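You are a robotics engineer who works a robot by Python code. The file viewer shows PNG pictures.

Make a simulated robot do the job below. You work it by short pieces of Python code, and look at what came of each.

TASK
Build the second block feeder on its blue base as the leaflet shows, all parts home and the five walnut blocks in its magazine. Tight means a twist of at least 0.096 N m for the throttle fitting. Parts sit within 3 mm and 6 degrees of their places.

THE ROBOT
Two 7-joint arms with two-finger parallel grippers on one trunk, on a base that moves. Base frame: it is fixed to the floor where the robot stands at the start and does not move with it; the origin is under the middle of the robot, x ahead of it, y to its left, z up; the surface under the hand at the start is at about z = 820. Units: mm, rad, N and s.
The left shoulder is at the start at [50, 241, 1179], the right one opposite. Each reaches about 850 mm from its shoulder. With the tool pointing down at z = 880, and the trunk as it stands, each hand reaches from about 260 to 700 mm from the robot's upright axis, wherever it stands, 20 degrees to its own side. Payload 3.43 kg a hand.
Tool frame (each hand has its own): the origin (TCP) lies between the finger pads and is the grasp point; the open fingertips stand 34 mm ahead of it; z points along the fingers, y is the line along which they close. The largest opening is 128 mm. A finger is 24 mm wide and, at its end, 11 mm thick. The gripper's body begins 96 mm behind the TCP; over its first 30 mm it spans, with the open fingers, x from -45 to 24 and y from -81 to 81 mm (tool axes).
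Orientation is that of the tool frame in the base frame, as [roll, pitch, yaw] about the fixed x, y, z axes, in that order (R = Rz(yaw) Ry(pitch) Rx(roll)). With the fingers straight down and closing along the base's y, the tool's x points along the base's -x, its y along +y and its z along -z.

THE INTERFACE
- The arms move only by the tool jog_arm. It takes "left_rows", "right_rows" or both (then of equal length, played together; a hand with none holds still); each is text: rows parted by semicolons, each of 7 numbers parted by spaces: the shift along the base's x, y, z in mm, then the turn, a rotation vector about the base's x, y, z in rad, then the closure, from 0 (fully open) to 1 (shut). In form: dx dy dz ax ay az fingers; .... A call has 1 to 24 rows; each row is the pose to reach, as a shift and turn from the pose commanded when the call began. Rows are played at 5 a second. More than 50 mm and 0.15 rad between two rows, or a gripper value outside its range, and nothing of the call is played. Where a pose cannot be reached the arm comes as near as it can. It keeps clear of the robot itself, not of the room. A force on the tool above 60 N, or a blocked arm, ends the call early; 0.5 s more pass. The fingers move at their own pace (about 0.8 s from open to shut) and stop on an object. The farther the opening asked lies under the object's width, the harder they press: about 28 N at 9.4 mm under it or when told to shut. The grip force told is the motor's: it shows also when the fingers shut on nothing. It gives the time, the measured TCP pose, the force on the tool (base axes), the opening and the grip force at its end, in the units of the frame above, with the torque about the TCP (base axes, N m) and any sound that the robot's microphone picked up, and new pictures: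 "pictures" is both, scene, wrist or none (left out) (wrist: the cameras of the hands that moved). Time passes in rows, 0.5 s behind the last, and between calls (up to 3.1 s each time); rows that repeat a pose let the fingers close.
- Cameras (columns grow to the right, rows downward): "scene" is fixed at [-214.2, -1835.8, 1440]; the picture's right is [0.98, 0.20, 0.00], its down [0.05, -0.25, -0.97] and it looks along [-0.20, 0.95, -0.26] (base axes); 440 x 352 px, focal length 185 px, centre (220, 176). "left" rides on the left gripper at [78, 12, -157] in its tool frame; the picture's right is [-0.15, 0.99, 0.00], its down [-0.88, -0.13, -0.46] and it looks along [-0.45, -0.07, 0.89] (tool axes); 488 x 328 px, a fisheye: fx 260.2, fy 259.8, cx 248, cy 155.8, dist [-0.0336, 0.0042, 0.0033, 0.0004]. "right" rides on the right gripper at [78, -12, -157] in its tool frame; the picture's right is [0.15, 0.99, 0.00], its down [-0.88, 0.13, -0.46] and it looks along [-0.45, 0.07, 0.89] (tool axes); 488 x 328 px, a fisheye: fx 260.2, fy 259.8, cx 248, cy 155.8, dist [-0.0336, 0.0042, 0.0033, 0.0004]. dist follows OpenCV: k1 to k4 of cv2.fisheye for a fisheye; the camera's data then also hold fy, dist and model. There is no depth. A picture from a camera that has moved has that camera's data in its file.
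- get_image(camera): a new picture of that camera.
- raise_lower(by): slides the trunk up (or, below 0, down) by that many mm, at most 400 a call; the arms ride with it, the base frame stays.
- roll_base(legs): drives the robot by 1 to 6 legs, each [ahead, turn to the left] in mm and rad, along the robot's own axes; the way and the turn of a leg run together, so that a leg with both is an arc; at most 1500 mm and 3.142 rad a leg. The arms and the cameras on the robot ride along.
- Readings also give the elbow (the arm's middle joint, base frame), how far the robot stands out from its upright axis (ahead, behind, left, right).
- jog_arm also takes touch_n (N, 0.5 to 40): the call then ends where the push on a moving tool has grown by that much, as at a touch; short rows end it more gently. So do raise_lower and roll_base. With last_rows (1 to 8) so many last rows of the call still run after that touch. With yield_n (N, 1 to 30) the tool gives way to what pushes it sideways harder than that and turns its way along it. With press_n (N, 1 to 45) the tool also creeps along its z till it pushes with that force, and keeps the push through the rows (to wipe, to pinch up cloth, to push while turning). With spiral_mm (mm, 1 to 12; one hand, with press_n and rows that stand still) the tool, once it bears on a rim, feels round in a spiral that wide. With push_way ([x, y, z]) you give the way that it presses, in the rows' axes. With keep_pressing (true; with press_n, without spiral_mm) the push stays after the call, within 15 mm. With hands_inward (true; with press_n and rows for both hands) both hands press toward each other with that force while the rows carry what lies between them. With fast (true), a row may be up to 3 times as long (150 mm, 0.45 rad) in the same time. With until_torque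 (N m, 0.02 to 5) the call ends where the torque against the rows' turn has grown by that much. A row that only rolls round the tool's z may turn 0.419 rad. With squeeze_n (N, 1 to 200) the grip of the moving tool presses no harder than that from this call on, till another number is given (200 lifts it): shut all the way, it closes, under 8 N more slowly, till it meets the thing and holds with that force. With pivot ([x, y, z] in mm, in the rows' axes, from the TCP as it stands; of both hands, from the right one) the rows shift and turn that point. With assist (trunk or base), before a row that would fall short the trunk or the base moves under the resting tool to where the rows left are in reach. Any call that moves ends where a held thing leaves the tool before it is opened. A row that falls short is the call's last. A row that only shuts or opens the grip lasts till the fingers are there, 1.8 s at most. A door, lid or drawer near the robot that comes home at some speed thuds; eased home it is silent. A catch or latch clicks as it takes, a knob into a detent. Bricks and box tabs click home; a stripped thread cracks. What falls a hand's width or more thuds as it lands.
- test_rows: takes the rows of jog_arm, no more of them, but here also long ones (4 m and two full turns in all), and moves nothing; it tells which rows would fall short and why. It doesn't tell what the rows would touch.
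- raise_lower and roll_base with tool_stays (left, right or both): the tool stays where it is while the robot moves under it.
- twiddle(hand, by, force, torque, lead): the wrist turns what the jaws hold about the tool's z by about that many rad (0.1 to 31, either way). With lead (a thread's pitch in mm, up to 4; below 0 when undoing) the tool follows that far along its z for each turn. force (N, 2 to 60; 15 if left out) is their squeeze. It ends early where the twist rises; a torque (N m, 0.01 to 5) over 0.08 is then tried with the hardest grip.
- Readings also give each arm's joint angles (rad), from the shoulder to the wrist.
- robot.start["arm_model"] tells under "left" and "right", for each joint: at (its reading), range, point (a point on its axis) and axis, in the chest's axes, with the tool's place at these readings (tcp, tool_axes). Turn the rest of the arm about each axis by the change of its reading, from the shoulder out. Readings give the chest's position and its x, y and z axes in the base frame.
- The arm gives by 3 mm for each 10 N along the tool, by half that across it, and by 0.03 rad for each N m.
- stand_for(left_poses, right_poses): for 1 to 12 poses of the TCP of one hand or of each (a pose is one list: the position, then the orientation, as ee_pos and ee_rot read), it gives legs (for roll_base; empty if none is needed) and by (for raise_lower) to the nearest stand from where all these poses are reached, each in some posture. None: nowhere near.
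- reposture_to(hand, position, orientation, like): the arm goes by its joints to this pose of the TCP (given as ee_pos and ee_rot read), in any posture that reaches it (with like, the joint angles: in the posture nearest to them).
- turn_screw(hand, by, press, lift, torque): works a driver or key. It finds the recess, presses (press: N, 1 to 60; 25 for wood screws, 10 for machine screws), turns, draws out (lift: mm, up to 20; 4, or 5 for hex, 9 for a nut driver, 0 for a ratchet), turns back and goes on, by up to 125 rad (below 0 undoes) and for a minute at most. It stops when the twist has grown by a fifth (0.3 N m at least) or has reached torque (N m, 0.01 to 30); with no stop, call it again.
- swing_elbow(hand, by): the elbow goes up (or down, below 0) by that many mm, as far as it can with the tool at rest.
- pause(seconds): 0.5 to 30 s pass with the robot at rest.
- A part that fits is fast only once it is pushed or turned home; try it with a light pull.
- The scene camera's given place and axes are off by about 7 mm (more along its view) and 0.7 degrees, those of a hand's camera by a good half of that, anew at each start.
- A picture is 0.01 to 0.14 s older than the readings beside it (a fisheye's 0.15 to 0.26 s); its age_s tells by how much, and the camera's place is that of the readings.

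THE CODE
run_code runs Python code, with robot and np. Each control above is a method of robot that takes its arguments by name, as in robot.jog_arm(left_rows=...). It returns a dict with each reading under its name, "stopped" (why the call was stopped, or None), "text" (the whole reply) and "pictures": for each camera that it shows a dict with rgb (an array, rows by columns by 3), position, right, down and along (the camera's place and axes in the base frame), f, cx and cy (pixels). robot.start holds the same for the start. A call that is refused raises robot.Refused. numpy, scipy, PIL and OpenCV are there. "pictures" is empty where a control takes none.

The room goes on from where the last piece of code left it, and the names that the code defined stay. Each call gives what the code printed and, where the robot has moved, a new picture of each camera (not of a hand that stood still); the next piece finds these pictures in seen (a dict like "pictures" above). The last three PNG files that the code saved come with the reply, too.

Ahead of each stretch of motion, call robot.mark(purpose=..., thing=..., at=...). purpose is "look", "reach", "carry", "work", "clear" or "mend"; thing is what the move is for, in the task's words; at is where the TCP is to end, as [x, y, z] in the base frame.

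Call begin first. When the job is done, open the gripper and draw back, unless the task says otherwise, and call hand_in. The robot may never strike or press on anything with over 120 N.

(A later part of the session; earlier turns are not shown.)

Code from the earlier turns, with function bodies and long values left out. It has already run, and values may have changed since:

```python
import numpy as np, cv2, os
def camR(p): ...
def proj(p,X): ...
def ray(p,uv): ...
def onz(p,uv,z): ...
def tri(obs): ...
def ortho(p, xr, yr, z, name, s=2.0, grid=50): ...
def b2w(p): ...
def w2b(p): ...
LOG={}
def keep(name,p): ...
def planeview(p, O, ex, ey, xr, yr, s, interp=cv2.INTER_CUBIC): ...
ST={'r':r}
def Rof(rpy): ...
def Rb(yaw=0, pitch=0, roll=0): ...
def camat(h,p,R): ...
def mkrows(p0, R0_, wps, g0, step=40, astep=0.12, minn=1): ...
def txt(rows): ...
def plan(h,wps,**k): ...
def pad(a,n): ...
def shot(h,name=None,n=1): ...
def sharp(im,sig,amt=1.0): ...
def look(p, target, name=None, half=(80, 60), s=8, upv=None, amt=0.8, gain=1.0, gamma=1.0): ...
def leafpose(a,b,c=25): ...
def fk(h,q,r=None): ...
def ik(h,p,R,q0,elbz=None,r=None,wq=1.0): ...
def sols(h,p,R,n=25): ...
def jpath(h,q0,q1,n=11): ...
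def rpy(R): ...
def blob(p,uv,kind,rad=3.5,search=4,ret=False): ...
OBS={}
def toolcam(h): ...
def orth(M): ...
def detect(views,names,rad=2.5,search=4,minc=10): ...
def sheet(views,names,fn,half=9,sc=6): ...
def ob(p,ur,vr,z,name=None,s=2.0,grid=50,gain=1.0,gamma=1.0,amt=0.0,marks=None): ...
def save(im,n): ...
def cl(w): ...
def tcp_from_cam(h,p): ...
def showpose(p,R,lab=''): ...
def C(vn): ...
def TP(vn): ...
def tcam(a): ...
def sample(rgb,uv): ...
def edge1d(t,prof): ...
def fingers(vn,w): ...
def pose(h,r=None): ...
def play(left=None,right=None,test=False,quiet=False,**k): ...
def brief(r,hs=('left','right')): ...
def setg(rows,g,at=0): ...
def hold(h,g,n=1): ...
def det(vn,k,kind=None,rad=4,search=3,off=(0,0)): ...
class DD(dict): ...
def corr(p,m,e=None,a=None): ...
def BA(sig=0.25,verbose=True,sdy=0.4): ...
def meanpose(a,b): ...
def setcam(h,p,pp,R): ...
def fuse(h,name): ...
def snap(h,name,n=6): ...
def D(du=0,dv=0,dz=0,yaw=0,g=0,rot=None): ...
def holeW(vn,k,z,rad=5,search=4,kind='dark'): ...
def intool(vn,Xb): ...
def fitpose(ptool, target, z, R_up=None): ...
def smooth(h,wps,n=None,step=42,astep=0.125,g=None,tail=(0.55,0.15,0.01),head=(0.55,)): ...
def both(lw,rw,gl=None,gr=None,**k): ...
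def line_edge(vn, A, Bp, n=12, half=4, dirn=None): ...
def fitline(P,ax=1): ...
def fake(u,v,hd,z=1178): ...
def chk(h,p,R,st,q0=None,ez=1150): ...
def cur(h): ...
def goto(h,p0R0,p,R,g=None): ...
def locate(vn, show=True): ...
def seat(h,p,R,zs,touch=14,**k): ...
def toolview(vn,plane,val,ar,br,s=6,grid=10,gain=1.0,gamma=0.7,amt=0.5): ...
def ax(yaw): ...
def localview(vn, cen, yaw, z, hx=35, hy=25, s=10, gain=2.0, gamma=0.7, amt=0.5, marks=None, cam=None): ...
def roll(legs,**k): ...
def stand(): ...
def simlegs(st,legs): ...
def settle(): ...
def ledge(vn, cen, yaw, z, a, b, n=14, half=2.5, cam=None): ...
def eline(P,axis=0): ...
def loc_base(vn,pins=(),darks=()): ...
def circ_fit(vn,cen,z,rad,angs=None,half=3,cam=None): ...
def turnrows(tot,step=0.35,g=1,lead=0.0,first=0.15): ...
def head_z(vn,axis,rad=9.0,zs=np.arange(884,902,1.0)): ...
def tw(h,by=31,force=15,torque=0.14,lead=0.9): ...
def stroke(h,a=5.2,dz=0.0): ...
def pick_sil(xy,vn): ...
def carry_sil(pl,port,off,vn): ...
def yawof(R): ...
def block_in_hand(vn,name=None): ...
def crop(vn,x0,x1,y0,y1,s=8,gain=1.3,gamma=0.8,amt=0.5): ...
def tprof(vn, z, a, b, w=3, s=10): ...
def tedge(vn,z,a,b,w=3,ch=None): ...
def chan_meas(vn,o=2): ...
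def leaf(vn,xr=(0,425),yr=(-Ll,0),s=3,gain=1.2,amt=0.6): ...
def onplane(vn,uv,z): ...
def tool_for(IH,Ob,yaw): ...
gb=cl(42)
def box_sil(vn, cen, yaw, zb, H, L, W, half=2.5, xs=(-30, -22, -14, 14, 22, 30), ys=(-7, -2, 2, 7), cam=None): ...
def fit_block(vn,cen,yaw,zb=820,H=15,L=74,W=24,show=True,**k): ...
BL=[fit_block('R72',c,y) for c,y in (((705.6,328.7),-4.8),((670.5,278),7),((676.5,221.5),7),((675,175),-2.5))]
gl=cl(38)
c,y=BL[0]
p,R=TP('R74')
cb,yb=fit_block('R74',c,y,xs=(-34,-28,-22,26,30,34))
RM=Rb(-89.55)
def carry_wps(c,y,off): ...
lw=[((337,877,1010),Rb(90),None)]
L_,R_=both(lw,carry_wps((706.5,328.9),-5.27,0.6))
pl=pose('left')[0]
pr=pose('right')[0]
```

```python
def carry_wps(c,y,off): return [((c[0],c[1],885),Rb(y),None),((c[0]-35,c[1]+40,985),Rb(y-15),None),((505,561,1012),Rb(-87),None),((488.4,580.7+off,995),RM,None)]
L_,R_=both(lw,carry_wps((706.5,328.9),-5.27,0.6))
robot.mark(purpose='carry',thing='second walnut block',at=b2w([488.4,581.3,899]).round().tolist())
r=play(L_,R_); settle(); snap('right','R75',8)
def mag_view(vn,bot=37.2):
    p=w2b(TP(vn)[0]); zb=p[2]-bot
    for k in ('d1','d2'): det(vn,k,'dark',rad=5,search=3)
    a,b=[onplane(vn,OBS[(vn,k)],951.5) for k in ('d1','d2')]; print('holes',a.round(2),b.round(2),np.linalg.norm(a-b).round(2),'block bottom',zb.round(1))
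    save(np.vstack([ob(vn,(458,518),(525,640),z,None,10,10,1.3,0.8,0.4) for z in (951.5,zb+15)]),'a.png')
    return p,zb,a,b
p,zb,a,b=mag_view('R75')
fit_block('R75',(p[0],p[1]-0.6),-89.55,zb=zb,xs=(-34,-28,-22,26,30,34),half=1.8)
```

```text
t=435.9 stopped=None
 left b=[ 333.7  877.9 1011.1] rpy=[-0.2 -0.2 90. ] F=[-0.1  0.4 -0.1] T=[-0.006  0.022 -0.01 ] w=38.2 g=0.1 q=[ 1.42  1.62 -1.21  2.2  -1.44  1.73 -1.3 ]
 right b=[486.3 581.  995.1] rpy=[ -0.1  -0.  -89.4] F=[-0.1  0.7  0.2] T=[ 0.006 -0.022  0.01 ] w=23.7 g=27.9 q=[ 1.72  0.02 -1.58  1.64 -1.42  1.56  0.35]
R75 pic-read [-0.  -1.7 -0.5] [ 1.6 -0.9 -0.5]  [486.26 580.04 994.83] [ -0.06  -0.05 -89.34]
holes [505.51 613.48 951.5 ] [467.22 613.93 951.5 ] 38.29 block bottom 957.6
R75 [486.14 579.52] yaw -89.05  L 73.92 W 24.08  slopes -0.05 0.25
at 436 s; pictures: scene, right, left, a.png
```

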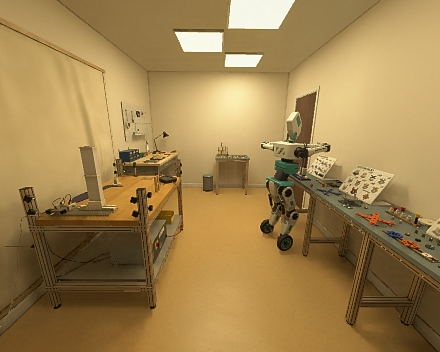

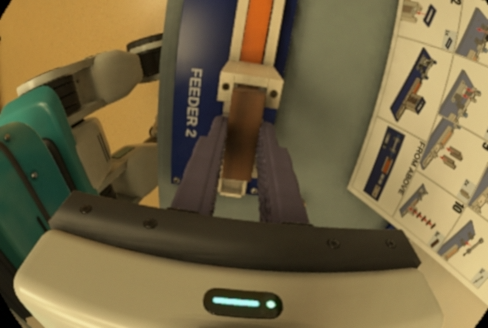

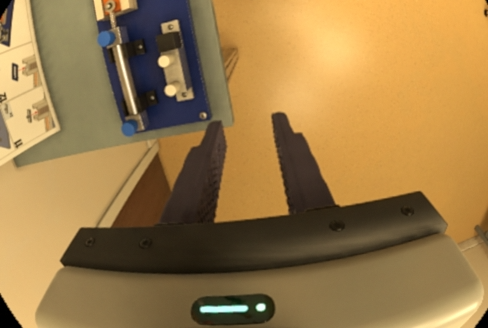

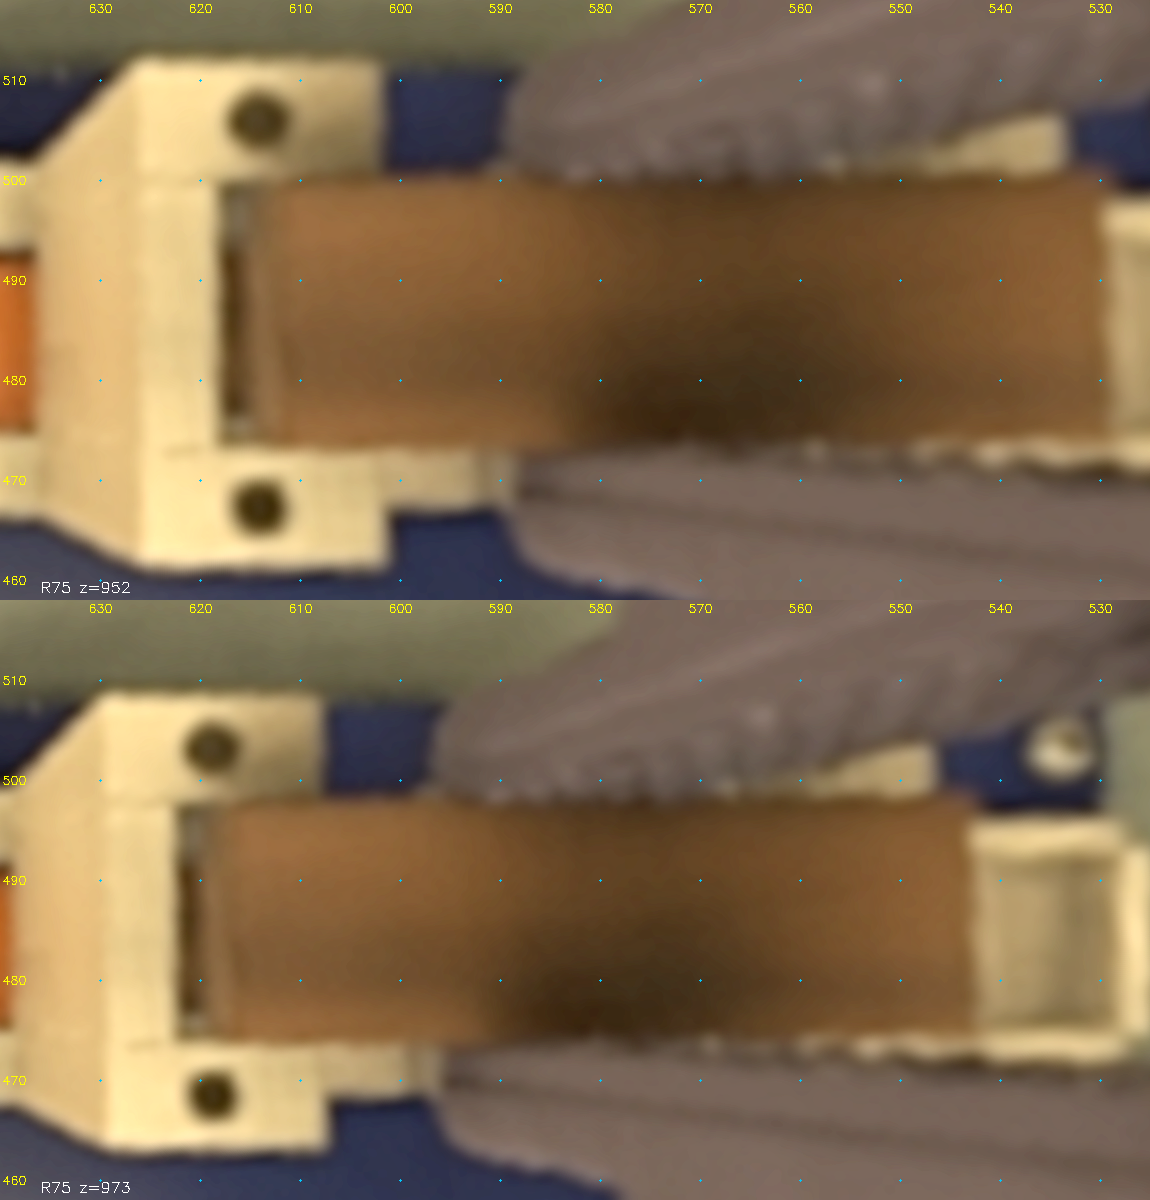

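```python
def lower(p,du,dv,zend,yaw=-89.5):
    zs=[p[2]-2.5,p[2]-5,p[2]-7.5,p[2]-10.5,p[2]-16]; zs+=list(np.linspace(p[2]-16,zend+6,max(2,int((p[2]-22-zend)/20)+2))[1:])+[zend+2,zend-1,zend-3.5]
    return seat('right',(p[0]+du,p[1]+dv),Rb(yaw),zs,touch=5)
r=lower(p,0.45,0.65,898.7)
```

```text
t=441.8 stopped=stopped in row 12 (right hand): the force on the tool changed by as much as was asked; the commanded pose now lies on the row's line, as far along as the tool got
 right b=[489.1 581.3 897.8] rpy=[ -0.1  -0.  -89.3] F=[-0.3 -0.1  0.3] T=[ 0.037 -0.018  0.02 ] w=23.7 g=28.3 q=[ 1.56  0.   -1.73  1.62 -1.58  1.41  0.36]
  > stopped in row 12 (right hand): the force on the tool changed by as much as was asked; the commanded pose now lies on the row's line, as far along as the tool got
at 442 s; pictures: scene, right
```

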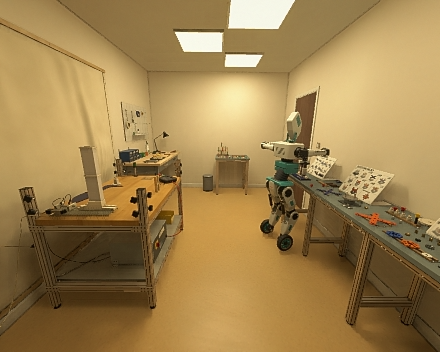

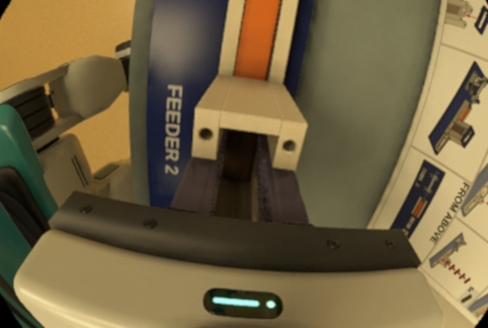

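```python
gr=cl(38)
def release_and_fetch(i,name,prev,g=gr,dy=0):
    p=w2b(pose('right')[0]); h=1000-p[2]
    robot.mark(purpose='clear',thing=prev,at=b2w([p[0],p[1],1000]).round().tolist())
    n=int(np.ceil((h-15)/45)); rows=np.vstack([hold('right',g)]+[D(0,0,z,0,g) for z in np.linspace(15,h,n+1)])
    play(None,rows); snap('right','R_%s'%name.split()[0],3)
    c,y=BL[i]; c=c+ax(y+90)[:2]*dy
    robot.mark(purpose='reach',thing=name,at=b2w([c[0],c[1],857]).round().tolist())
    rows=smooth('right',[((515,548,1008),Rb(-82),None),((c[0]-18,c[1]+28,945),Rb(y-4),None),((c[0],c[1],895),Rb(y),None),((c[0],c[1],857),Rb(y),None)],g=g,tail=(0.55,0.3,0.1,0.01))
    print(w2b(pose('right')[0]+rows[-7:,:3]).round())
    rows=np.vstack([rows,np.r_[rows[-1,:6],1.0]])
    return rows
rows=release_and_fetch(1,'third walnut block','second walnut block')
t=play(None,rows,test=True)
```

```text
t=443.5 stopped=None
 right b=[ 488.5  583.  1000.1] rpy=[ -0.1  -0.1 -89.3] F=[ 0.2  0.6 -0.2] T=[-0.039  0.008 -0.02 ] w=37.8 g=0.0 q=[ 1.72  0.01 -1.57  1.63 -1.42  1.57  0.35]
R_third pic-read [ 0.5 -1.2 -0.5] [ 1.2 -0.4  1.6]  [488.79 582.37 999.87] [ -0.08  -0.15 -89.28]
[[644. 320. 949.]
 [657. 299. 931.]
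 [669. 281. 896.]
 [670. 278. 874.]
 [670. 278. 862.]
 [670. 278. 857.]
 [670. 278. 857.]]
20 rows: every row is in reach
at 444 s; pictures: scene, right
```

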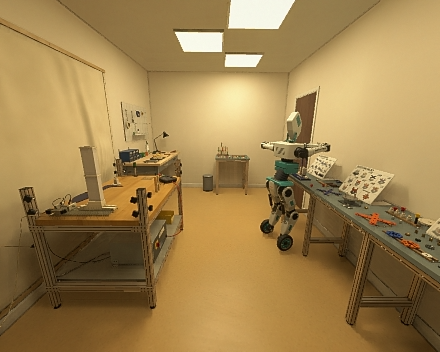

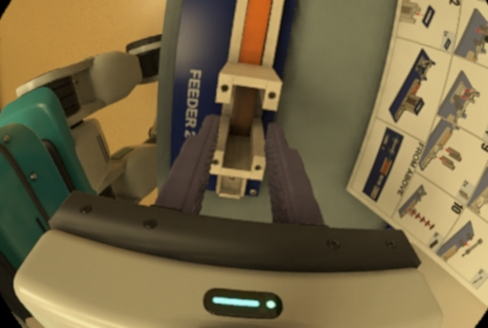

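```python
def grip_meas(i,vn):
    settle(); snap('right',vn,6); p,R=TP(vn); p=w2b(p); y=yawof(R)
    cb,yb=fit_block(vn,p,y,xs=(-34,-28,-22,26,30,34),half=2.5); off=(cb-p[:2])@ax(y)[:2]; print('offset %.2f bottom %.1f'%(off,p[2]-820)); return p,y,off
r=play(None,rows); p,y,off=grip_meas(1,'R76')
```

```text
t=447.9 stopped=None
 right b=[669.2 277.4 857.8] rpy=[0.  0.3 7.2] F=[0.  0.1 0.3] T=[-0.016 -0.027  0.   ] w=23.8 g=27.9 q=[ 1.41  0.97 -1.67  1.83 -1.73  1.37 -2.06]
R76 pic-read [ 1.  -0.4 -1.4] [-1.4  0.4 -1.4]  [669.8  277.35 857.12] [-0.01  0.27  7.13]
R76 [670.57 277.12] yaw 6.18  L 73.77 W 24.88  slopes 0.48 -0.65
offset 0.74 bottom 37.1
at 448 s; pictures: scene, right
```

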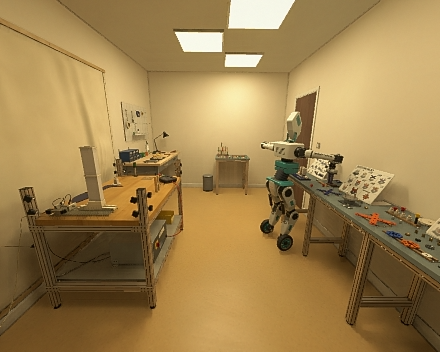

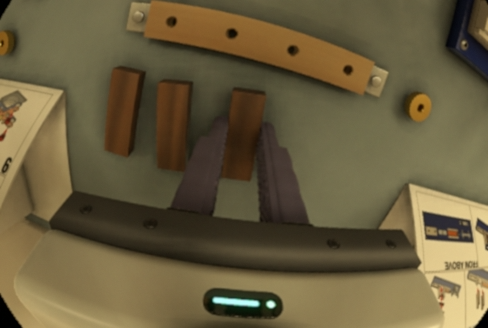

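```python
def carry_block(p,y,off,name,vn,zend):
    rows=smooth('right',carry_wps(p,y,off))
    robot.mark(purpose='carry',thing=name,at=b2w([488.4,581.3,zend]).round().tolist())
    play(None,rows); settle(); snap('right',vn,8)
    q,zb,a,b=mag_view(vn,p[2]-820)
    cb,yb=fit_block(vn,(q[0],q[1]-off),-89.55,zb=zb,xs=(-34,-28,-22,26,30,34),half=1.8)
    m=(a+b)/2; du=m[0]+0.25-cb[0]; dv=m[1]-33.55-cb[1]; print('shift %.2f %.2f'%(du,dv)); return q,du,dv
q,du,dv=carry_block(p,y,off,'third walnut block','R77',913)
```

```text
t=452.3 stopped=None
 right b=[487.7 582.9 994.3] rpy=[  0.   -0.2 -89.6] F=[-0.9  0.7 -0.2] T=[ 0.008 -0.012  0.   ] w=23.8 g=28.1 q=[ 1.72  0.02 -1.59  1.63 -1.42  1.54  0.35]
R77 pic-read [-0.  -2.3  0.2] [ 0.1  0.1 -2.8]  [487.82 581.37 994.28] [  0.03  -0.17 -89.52]
holes [506.27 613.94 951.5 ] [467.93 614.35 951.5 ] 38.33 block bottom 957.2
R77 [487.59 580.69] yaw -89.01  L 73.27 W 24.11  slopes -0.15 0.18
shift -0.24 -0.10
at 453 s; pictures: scene, right, a.png
```

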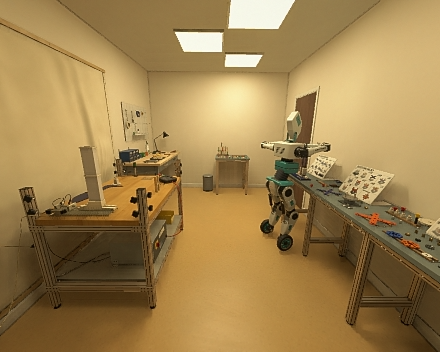

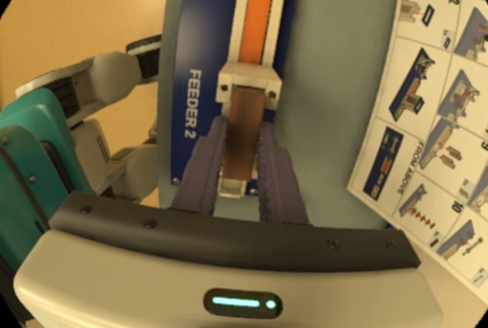

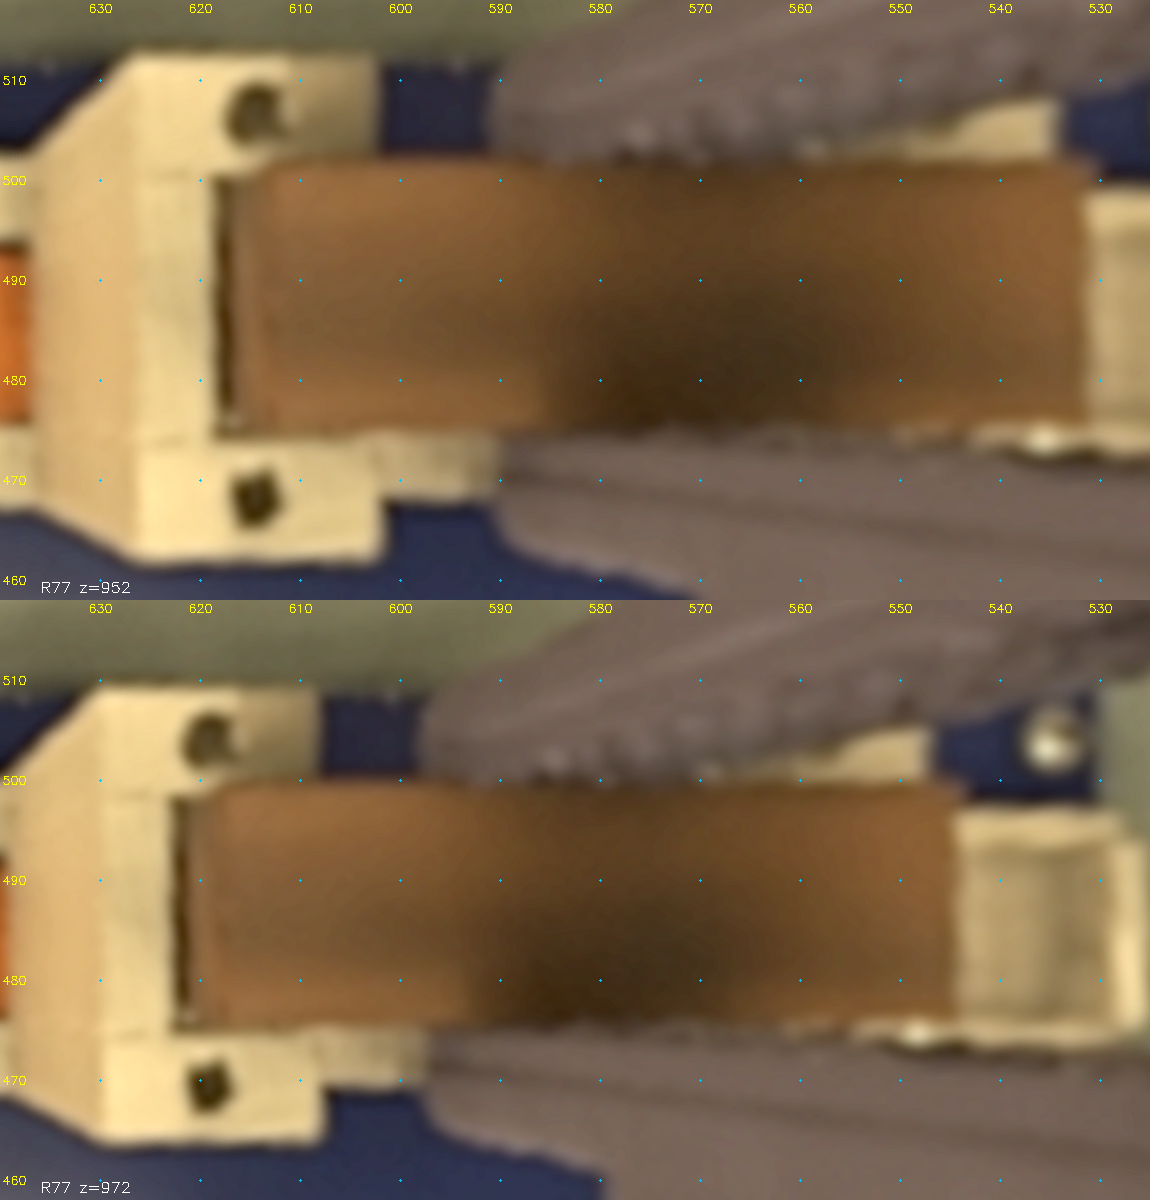

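```python
r=lower(q,du,dv-0.2,912.5)
z=w2b(pose('right',r)[0])[2]; print('rest z',z)
assert abs(z-912.3)<2.5
BL[2]=fit_block('R76',*BL[2]); BL[3]=fit_block('R76',*BL[3])
rows=release_and_fetch(2,'fourth walnut block','third walnut block',g=cl(36),dy=1.0)
```

```text
t=457.6 stopped=stopped in row 11 (right hand): the force on the tool changed by as much as was asked; the commanded pose now lies on the row's line, as far along as the tool got
 right b=[487.6 581.6 913.4] rpy=[  0.1   0.3 -89.5] F=[-0.7  0.6  1.4] T=[-0.006  0.022  0.   ] w=23.8 g=27.6 q=[ 1.59 -0.   -1.72  1.63 -1.56  1.42  0.36]
  > stopped in row 11 (right hand): the force on the tool changed by as much as was asked; the commanded pose now lies on the row's line, as far along as the tool got
rest z 913.4
R76 [676.96 221.51] yaw 7.02  L 73.83 W 24.03  slopes -0.42 0.37
R76 [675.17 175.05] yaw -2.35  L 73.87 W 24.06  slopes -0.06 0.06
t=459.1 stopped=None
 right b=[487.7 581.8 999.6] rpy=[  0.1   0.3 -89.6] F=[-1.2 -0.8  0. ] T=[0.012 0.008 0.03 ] w=35.8 g=0.0 q=[ 1.73  0.01 -1.58  1.63 -1.42  1.56  0.35]
R_fourth pic-read [-0.3 -2.6  0.3] [2.  0.4 0.7]  [487.52 580.51 999.76] [  0.08   0.29 -89.54]
[[651. 267. 949.]
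 [664. 243. 931.]
 [675. 225. 896.]
 [677. 223. 874.]
 [677. 223. 862.]
 [677. 223. 857.]
 [677. 223. 857.]]
at 459 s; pictures: scene, right
```

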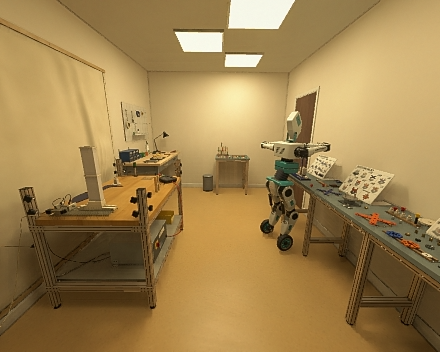

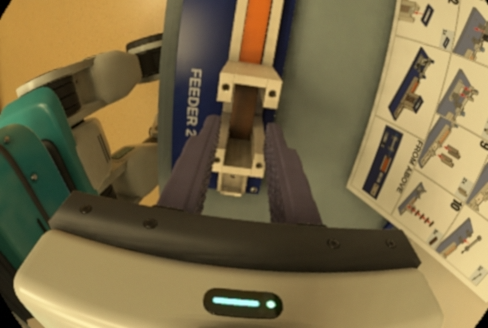

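```python
assert 'every row' in robot.test_rows(right_rows=txt(rows))['text']
r=play(None,rows); p,y,off=grip_meas(2,'R78')
assert abs(r['right_width']-23.7)<1 and abs(off)<3
q,du,dv=carry_block(p,y,off,'fourth walnut block','R79',928)
```

```text
t=463.6 stopped=None
 right b=[676.8 224.3 856.8] rpy=[-0.1 -0.1  6.9] F=[-0.2  0.5  0.6] T=[-0.01   0.002  0.   ] w=24.3 g=28.1 q=[ 1.41  1.1  -1.69  1.84 -1.71  1.34 -2.19]
R78 pic-read [-0.3  0.1 -0.6] [0.9 0.7 2.3]  [676.64 224.25 856.61] [-0.06 -0.19  6.95]
R78 [677.48 224.06] yaw 6.18  L 73.77 W 24.74  slopes 0.35 -0.47
offset 0.82 bottom 36.6
t=467.9 stopped=None
 right b=[489.5 582.3 995.1] rpy=[  0.3   0.1 -89.4] F=[ 0.7 -0.6 -0.3] T=[ 0.01  -0.002  0.02 ] w=24.3 g=27.7 q=[ 1.73  0.01 -1.6   1.63 -1.42  1.54  0.35]
R79 pic-read [-0.4 -1.5  0.2] [ 1.7 -1.4  0.7]  [489.37 581.2  995.28] [  0.25   0.12 -89.42]
holes [507.18 614.13 951.5 ] [468.9  614.63 951.5 ] 38.28 block bottom 958.7
R79 [489.39 580.34] yaw -88.94  L 73.87 W 24.38  slopes -0.42 0.47
shift -1.10 0.48
at 468 s; pictures: scene, right, a.png
```

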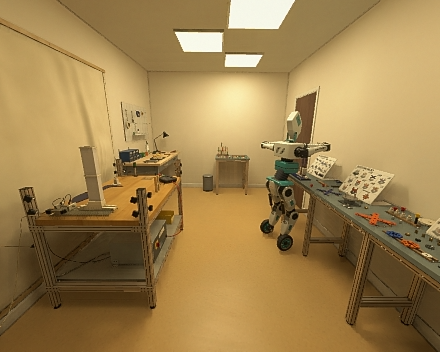

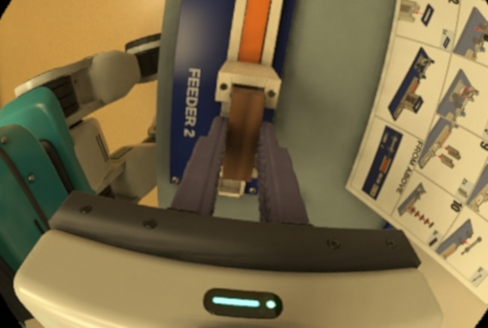

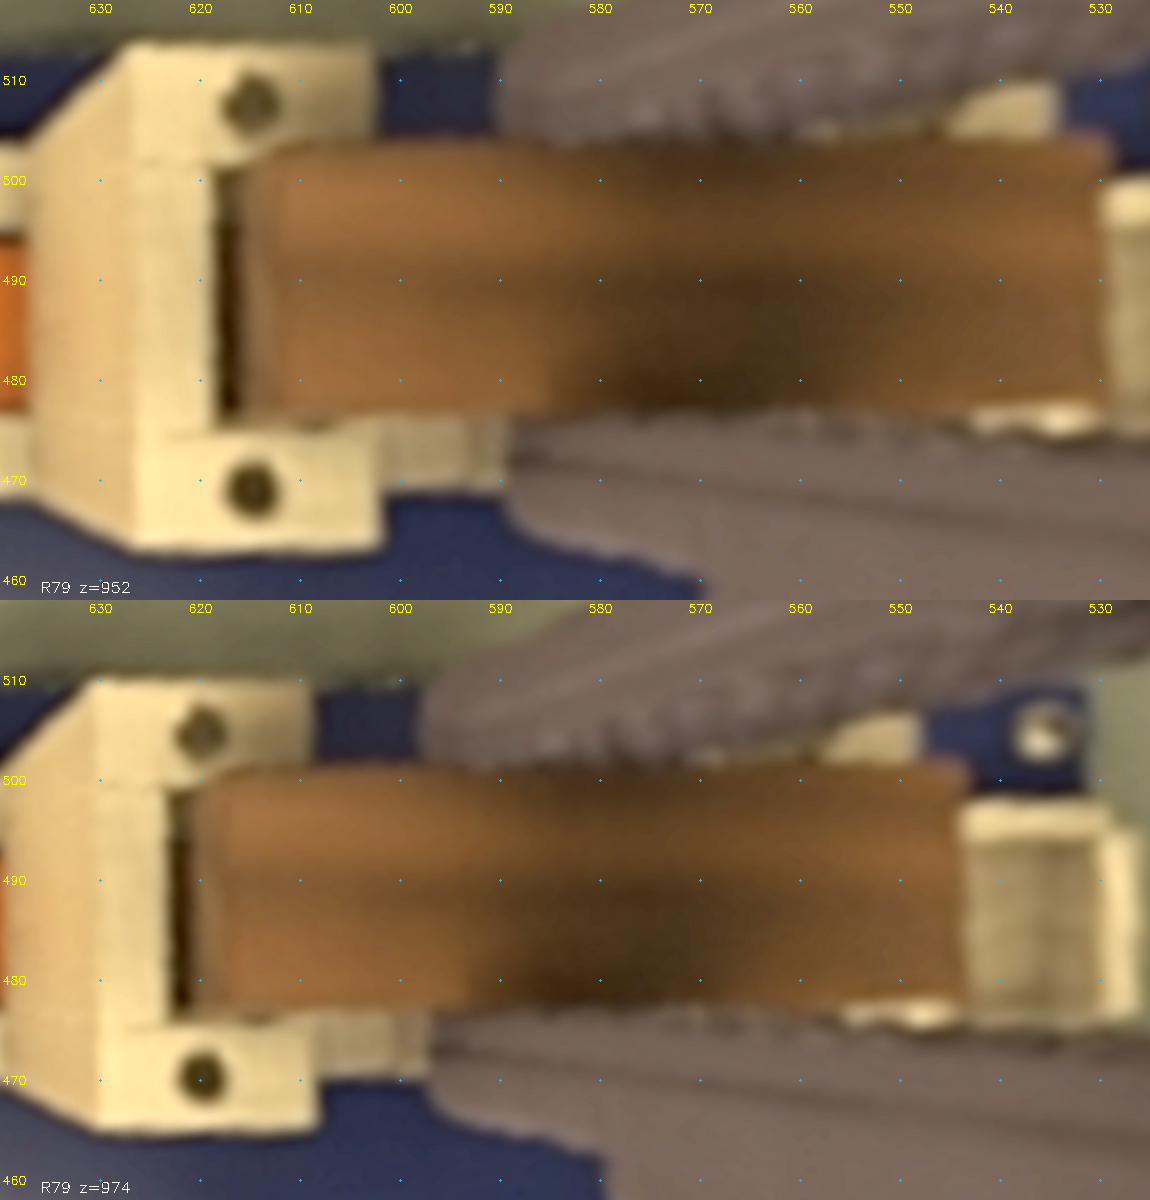

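```python
r=lower(q,du+0.1,dv,927.5)
z=w2b(pose('right',r)[0])[2]; print('rest z',z)
assert abs(z-927.5)<2.5
BL[3]=fit_block('R78',*BL[3]); BL[3]=(np.array([675.0,175.6]),-2.3)
rows=release_and_fetch(3,'fifth walnut block','fourth walnut block')
print(robot.test_rows(right_rows=txt(rows))['text'])
```

```text
t=472.7 stopped=stopped in row 11 (right hand): the force on the tool changed by as much as was asked; the commanded pose now lies on the row's line, as far along as the tool got
 right b=[488.2 581.  928. ] rpy=[ -0.2   0.1 -89.4] F=[ 0.5 -0.7  0.5] T=[ 0.037 -0.018  0.03 ] w=23.9 g=28.2 q=[ 1.62  0.   -1.7   1.63 -1.53  1.44  0.35]
  > stopped in row 11 (right hand): the force on the tool changed by as much as was asked; the commanded pose now lies on the row's line, as far along as the tool got
rest z 928.0
R78 [675.08 174.67] yaw -1.94  L 73.78 W 23.53  slopes 0.61 -0.52
t=474.5 stopped=None
 right b=[487.4 582.6 998.7] rpy=[ -0.2   0.1 -89.4] F=[0.6 0.5 0.9] T=[-0.024 -0.015 -0.02 ] w=37.9 g=0.0 q=[ 1.73  0.01 -1.59  1.63 -1.41  1.55  0.35]
R_fifth pic-read [ 0.4 -1.5  0.8] [ 1.6 -0.8  1.6]  [487.64 581.87 999.1 ] [ -0.18   0.07 -89.4 ]
[[649. 223. 948.]
 [663. 195. 930.]
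 [674. 178. 895.]
 [675. 176. 873.]
 [675. 176. 861.]
 [675. 176. 857.]
 [675. 176. 857.]]
every row is in reach
at 474 s; pictures: scene, right
```

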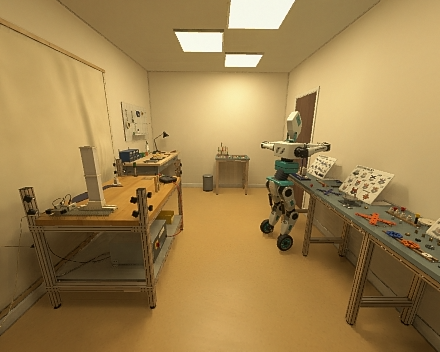

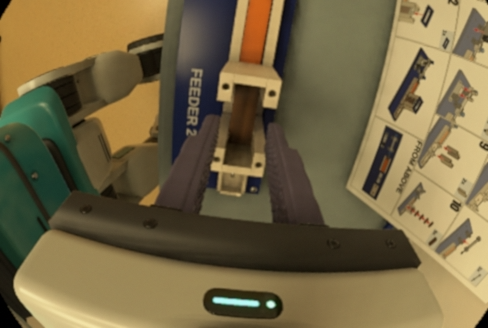

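```python
r=play(None,rows); p,y,off=grip_meas(3,'R80')
assert abs(r['right_width']-23.7)<1 and abs(off)<3
q,du,dv=carry_block(p,y,off,'fifth walnut block','R81',943)
```

```text
t=478.9 stopped=None
 right b=[675.9 174.8 857.6] rpy=[ 0.   0.1 -2.6] F=[-0.  -0.7 -0.3] T=[-0.008  0.012  0.03 ] w=23.8 g=28.0 q=[ 1.48  1.23 -1.77  1.85 -1.68  1.31 -2.14]
R80 pic-read [-1.  -0.9 -0.5] [-2.3  3.7  0.5]  [675.27 174.34 857.33] [-0.04  0.01 -2.56]
R80 [675.3  174.02] yaw -3.22  L 73.86 W 24.82  slopes 0.30 -0.45
offset 0.05 bottom 37.3
t=483.0 stopped=None
 right b=[488.5 582.  995.3] rpy=[  0.   -0.2 -89.5] F=[ 0.5 -0.3  0.1] T=[0.002 0.01  0.01 ] w=23.8 g=28.3 q=[ 1.74  0.02 -1.61  1.63 -1.4   1.52  0.35]
R81 pic-read [ 0.3 -1.8 -0.1] [ 1.6  2.1 -1.3]  [488.77 580.92 995.36] [  0.09  -0.16 -89.37]
holes [507.19 613.47 951.5 ] [468.62 613.86 951.5 ] 38.57 block bottom 958.0
R81 [488.57 580.71] yaw -88.78  L 73.14 W 24.19  slopes -0.16 0.30
shift -0.41 -0.59
at 484 s; pictures: scene, right, a.png
```

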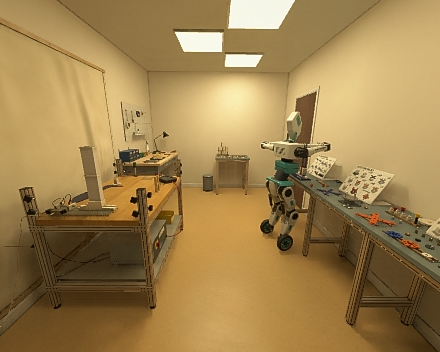

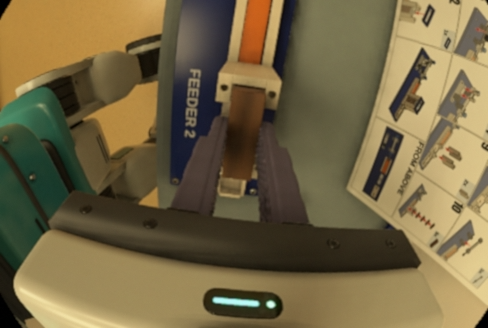

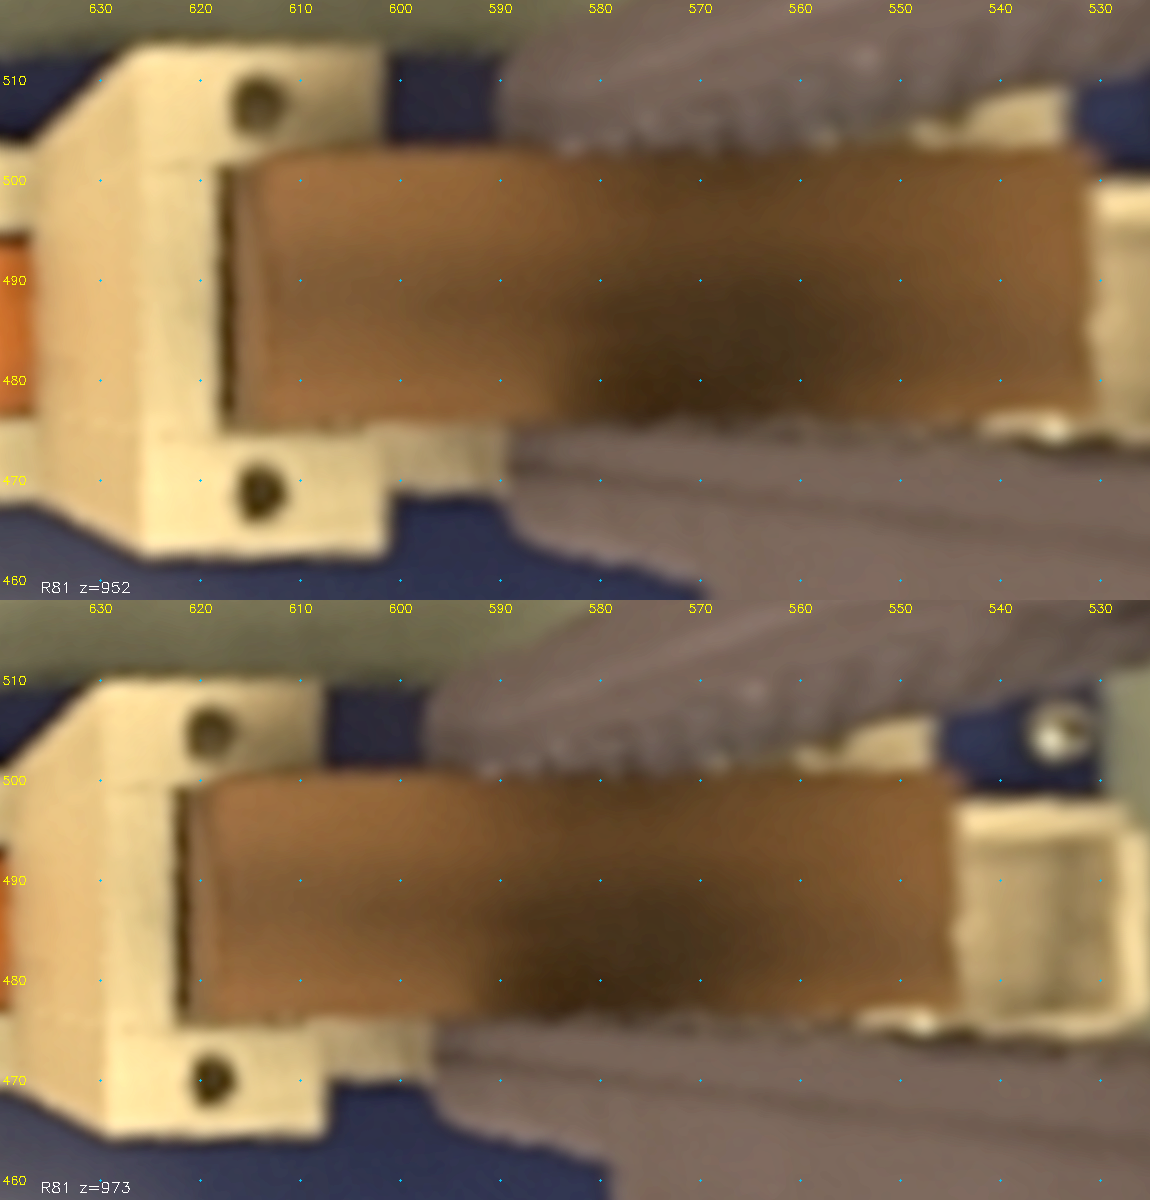

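```python
r=lower(q,du,dv-0.1,943.3)
z=w2b(pose('right',r)[0])[2]; print('rest z',z)
assert abs(z-943.3)<2.5
robot.mark(purpose='clear',thing='fifth walnut block',at=b2w([488,581,1000]).round().tolist())
g=cl(44); r=play(None,np.vstack([hold('right',g)]+[D(0,0,z_,0,g) for z_ in (15,45,58)])); snap('right','R82',6)
best=[]
for vn in LOG:
    try:
        c=C(vn); P=b2w([453,-367,830]); uv=proj(c,P)[0]; d=np.linalg.norm(P-c['position'])
        if 5<uv[0]<483 and 5<uv[1]<230 and (P-c['position'])@c['along']>0: best.append((vn,round(d),uv.round(),w2b(c['position']).round()))
    except Exception as e: pass
for b in sorted(best,key=lambda b:b[1])[:12]: print(b)
```

```text
t=487.1 stopped=stopped in row 10 (right hand): the force on the tool changed by as much as was asked; the commanded pose now lies on the row's line, as far along as the tool got
 right b=[487.7 582.1 941.9] rpy=[  0.1  -0.1 -89.3] F=[-0.4 -0.6  2. ] T=[ 0.002  0.01  -0.01 ] w=23.8 g=28.0 q=[ 1.66  0.01 -1.69  1.64 -1.49  1.44  0.36]
  > stopped in row 10 (right hand): the force on the tool changed by as much as was asked; the commanded pose now lies on the row's line, as far along as the tool got
rest z 941.9
t=488.8 stopped=None
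 right b=[ 488.7  580.4 1000.5] rpy=[  0.   -0.1 -89.3] F=[ 0.7 -0.5 -0.5] T=[ 0.02  -0.004 -0.01 ] w=44.1 g=0.0 q=[ 1.75  0.02 -1.6   1.64 -1.4   1.53  0.35]
R82 pic-read [0.5 0.5 0. ] [ 1.7 -0.  -0.7]  [ 488.95  580.64 1000.51] [  0.04  -0.16 -89.35]
('R20', 317, array([ 10., 103.]), array([ 695., -287., 1018.]))
('R21', 317, array([ 10., 103.]), array([ 695., -287., 1018.]))
('R19', 348, array([36., 90.]), array([ 697., -285., 1064.]))
('R37', 463, array([57., 85.]), array([ 361.,  -67., 1170.]))
('R22', 475, array([47., 89.]), array([ 343.,  -50., 1166.]))
('R0', 558, array([ 84., 142.]), array([ 293.,  -23., 1239.]))
('L0', 778, array([ 76., 204.]), array([ 246.,  221., 1294.]))
at 489 s; pictures: scene, right
```

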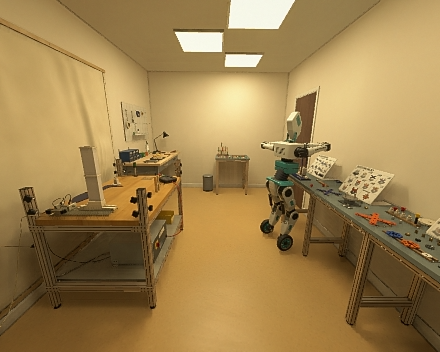

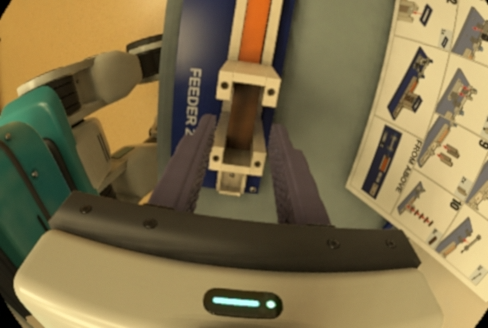

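```python
save(np.hstack([ob(v,(370,680),(-480,-180),830,None,2.2,50,1.4,0.8,0.4) for v in ('R19','R37')]),'a.png')
save(cv2.resize(LOG['R37']['rgb'],None,fx=2.5,fy=2.5,interpolation=cv2.INTER_CUBIC),'b.png')
save(cv2.resize(LOG['R19']['rgb'],None,fx=2.5,fy=2.5,interpolation=cv2.INTER_CUBIC),'c.png')
```

```text
at 489 s; pictures: a.png, b.png, c.png
```

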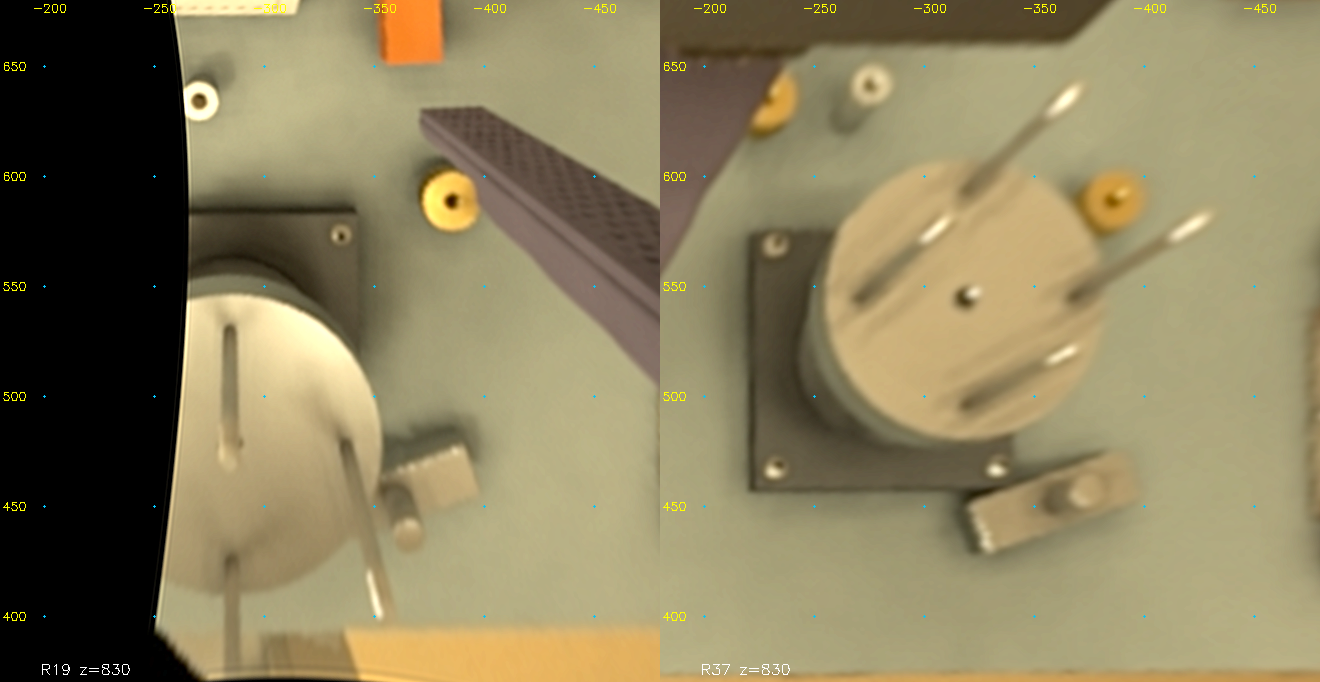

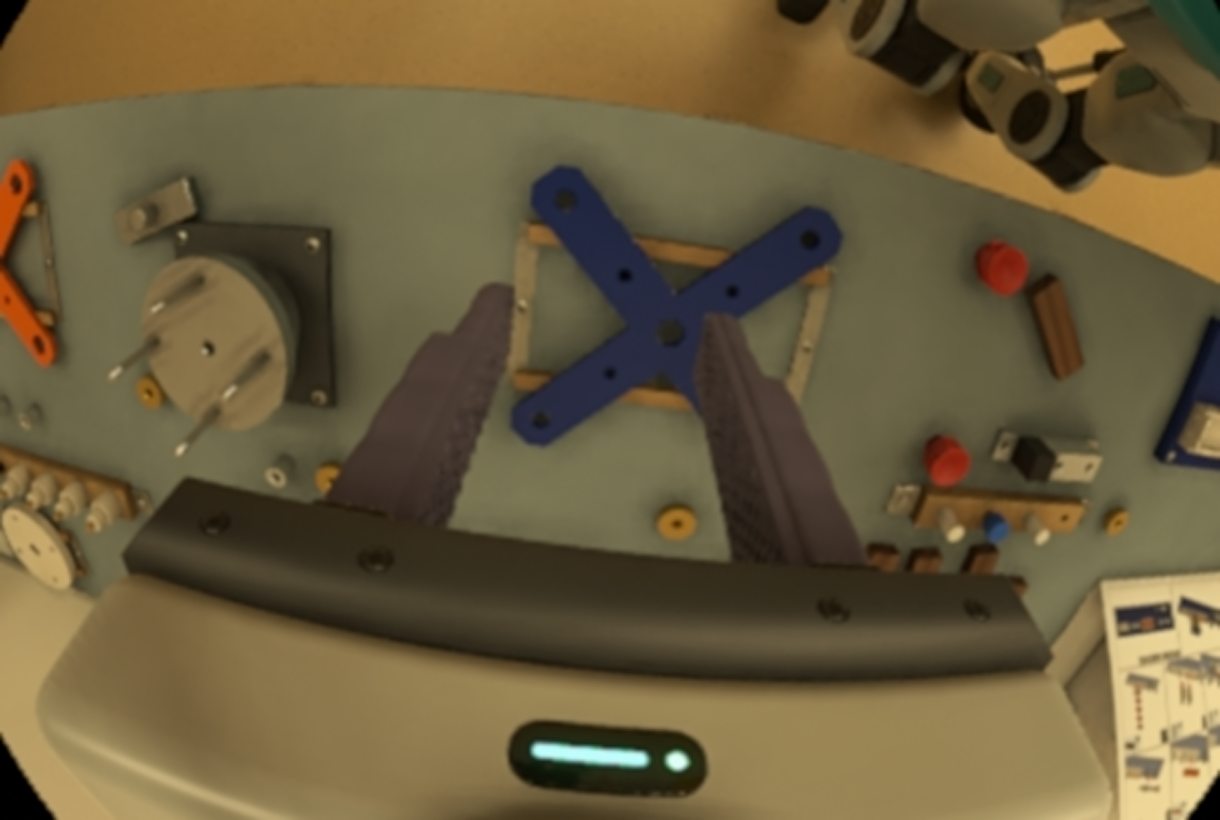

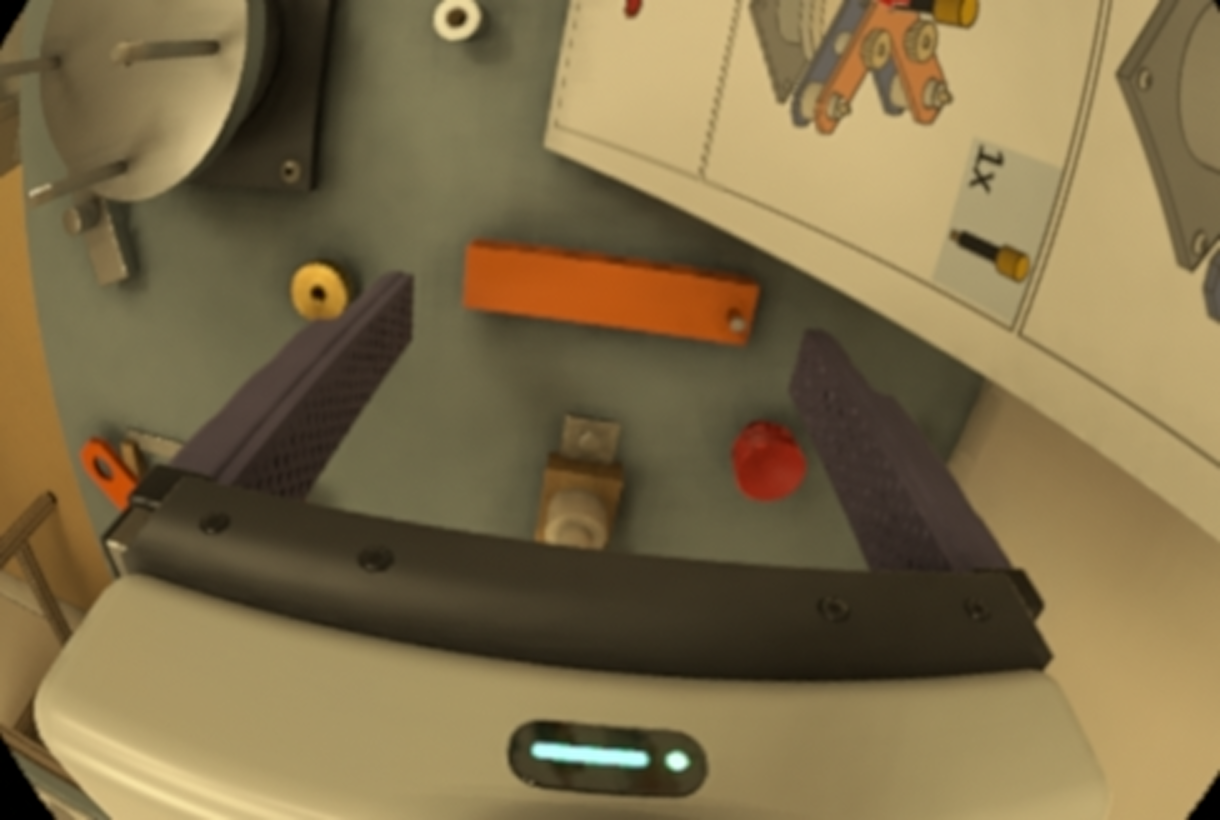

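```python
gw=cl(30)
wps=[((530,400,1012),Rb(-86),None),((545,180,1012),Rb(-82),None),((500,-130,1010),Rb(-75),None),((455,-335,995),Rb(-70),None),((452,-358,945),Rb(-70),None)]
rows=smooth('right',wps,step=48,g=gw,tail=(0.5,0.02),head=(0.55,))
print(len(rows)); print(w2b(pose('right')[0]+rows[-6:,:3]).round())
t=play(None,rows,test=True)
q0=np.array(ST['r']['right_joint angles']); st=(171.5,396.5,18.2)
```

```text
23
[[ 479. -226. 1003.]
 [ 469. -272. 1000.]
 [ 459. -317.  996.]
 [ 453. -348.  967.]
 [ 452. -358.  946.]
 [ 452. -358.  945.]]
23 rows: every row is in reach
at 489 s; pictures: scene
```

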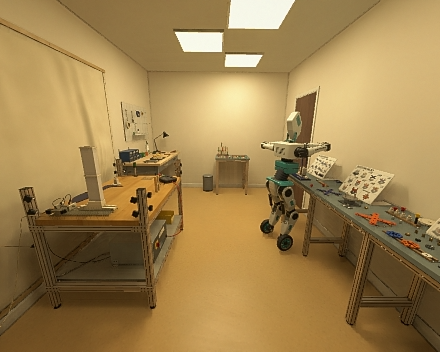

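```python
ext=np.vstack([rows,rows[-1]+[0,0,-80,0,0,0,0]]); t=robot.test_rows(right_rows=txt(ext))['text']; print(t)
assert 'every row' in t
robot.mark(purpose='reach',thing='grey weight',at=b2w([452,-358,868]).round().tolist())
r=play(None,rows); settle(); snap('right','R83',8)
save(cv2.resize(LOG['R83']['rgb'],None,fx=2.5,fy=2.5,interpolation=cv2.INTER_CUBIC),'a.png')
save(np.hstack([localview('R83',(452,-358),-70,z,55,40,7,gain=1.3,gamma=0.8) for z in (832,850)]),'b.png')
```

```text
every row is in reach
t=493.7 stopped=None
 right b=[ 451.8 -357.3  944.4] rpy=[ -0.1   0.3 -70.2] F=[0.2 0.3 0. ] T=[ 0.02  -0.004  0.   ] w=29.8 g=0.0 q=[ 1.59  2.05 -1.61  0.92 -1.57  1.54 -2.73]
R83 pic-read [-0.7 -1.  -1.8] [ 2.5  1.3 -0.1]  [ 451.62 -357.84  943.6 ] [ -0.16   0.32 -70.14]
at 494 s; pictures: scene, right, a.png, b.png
```

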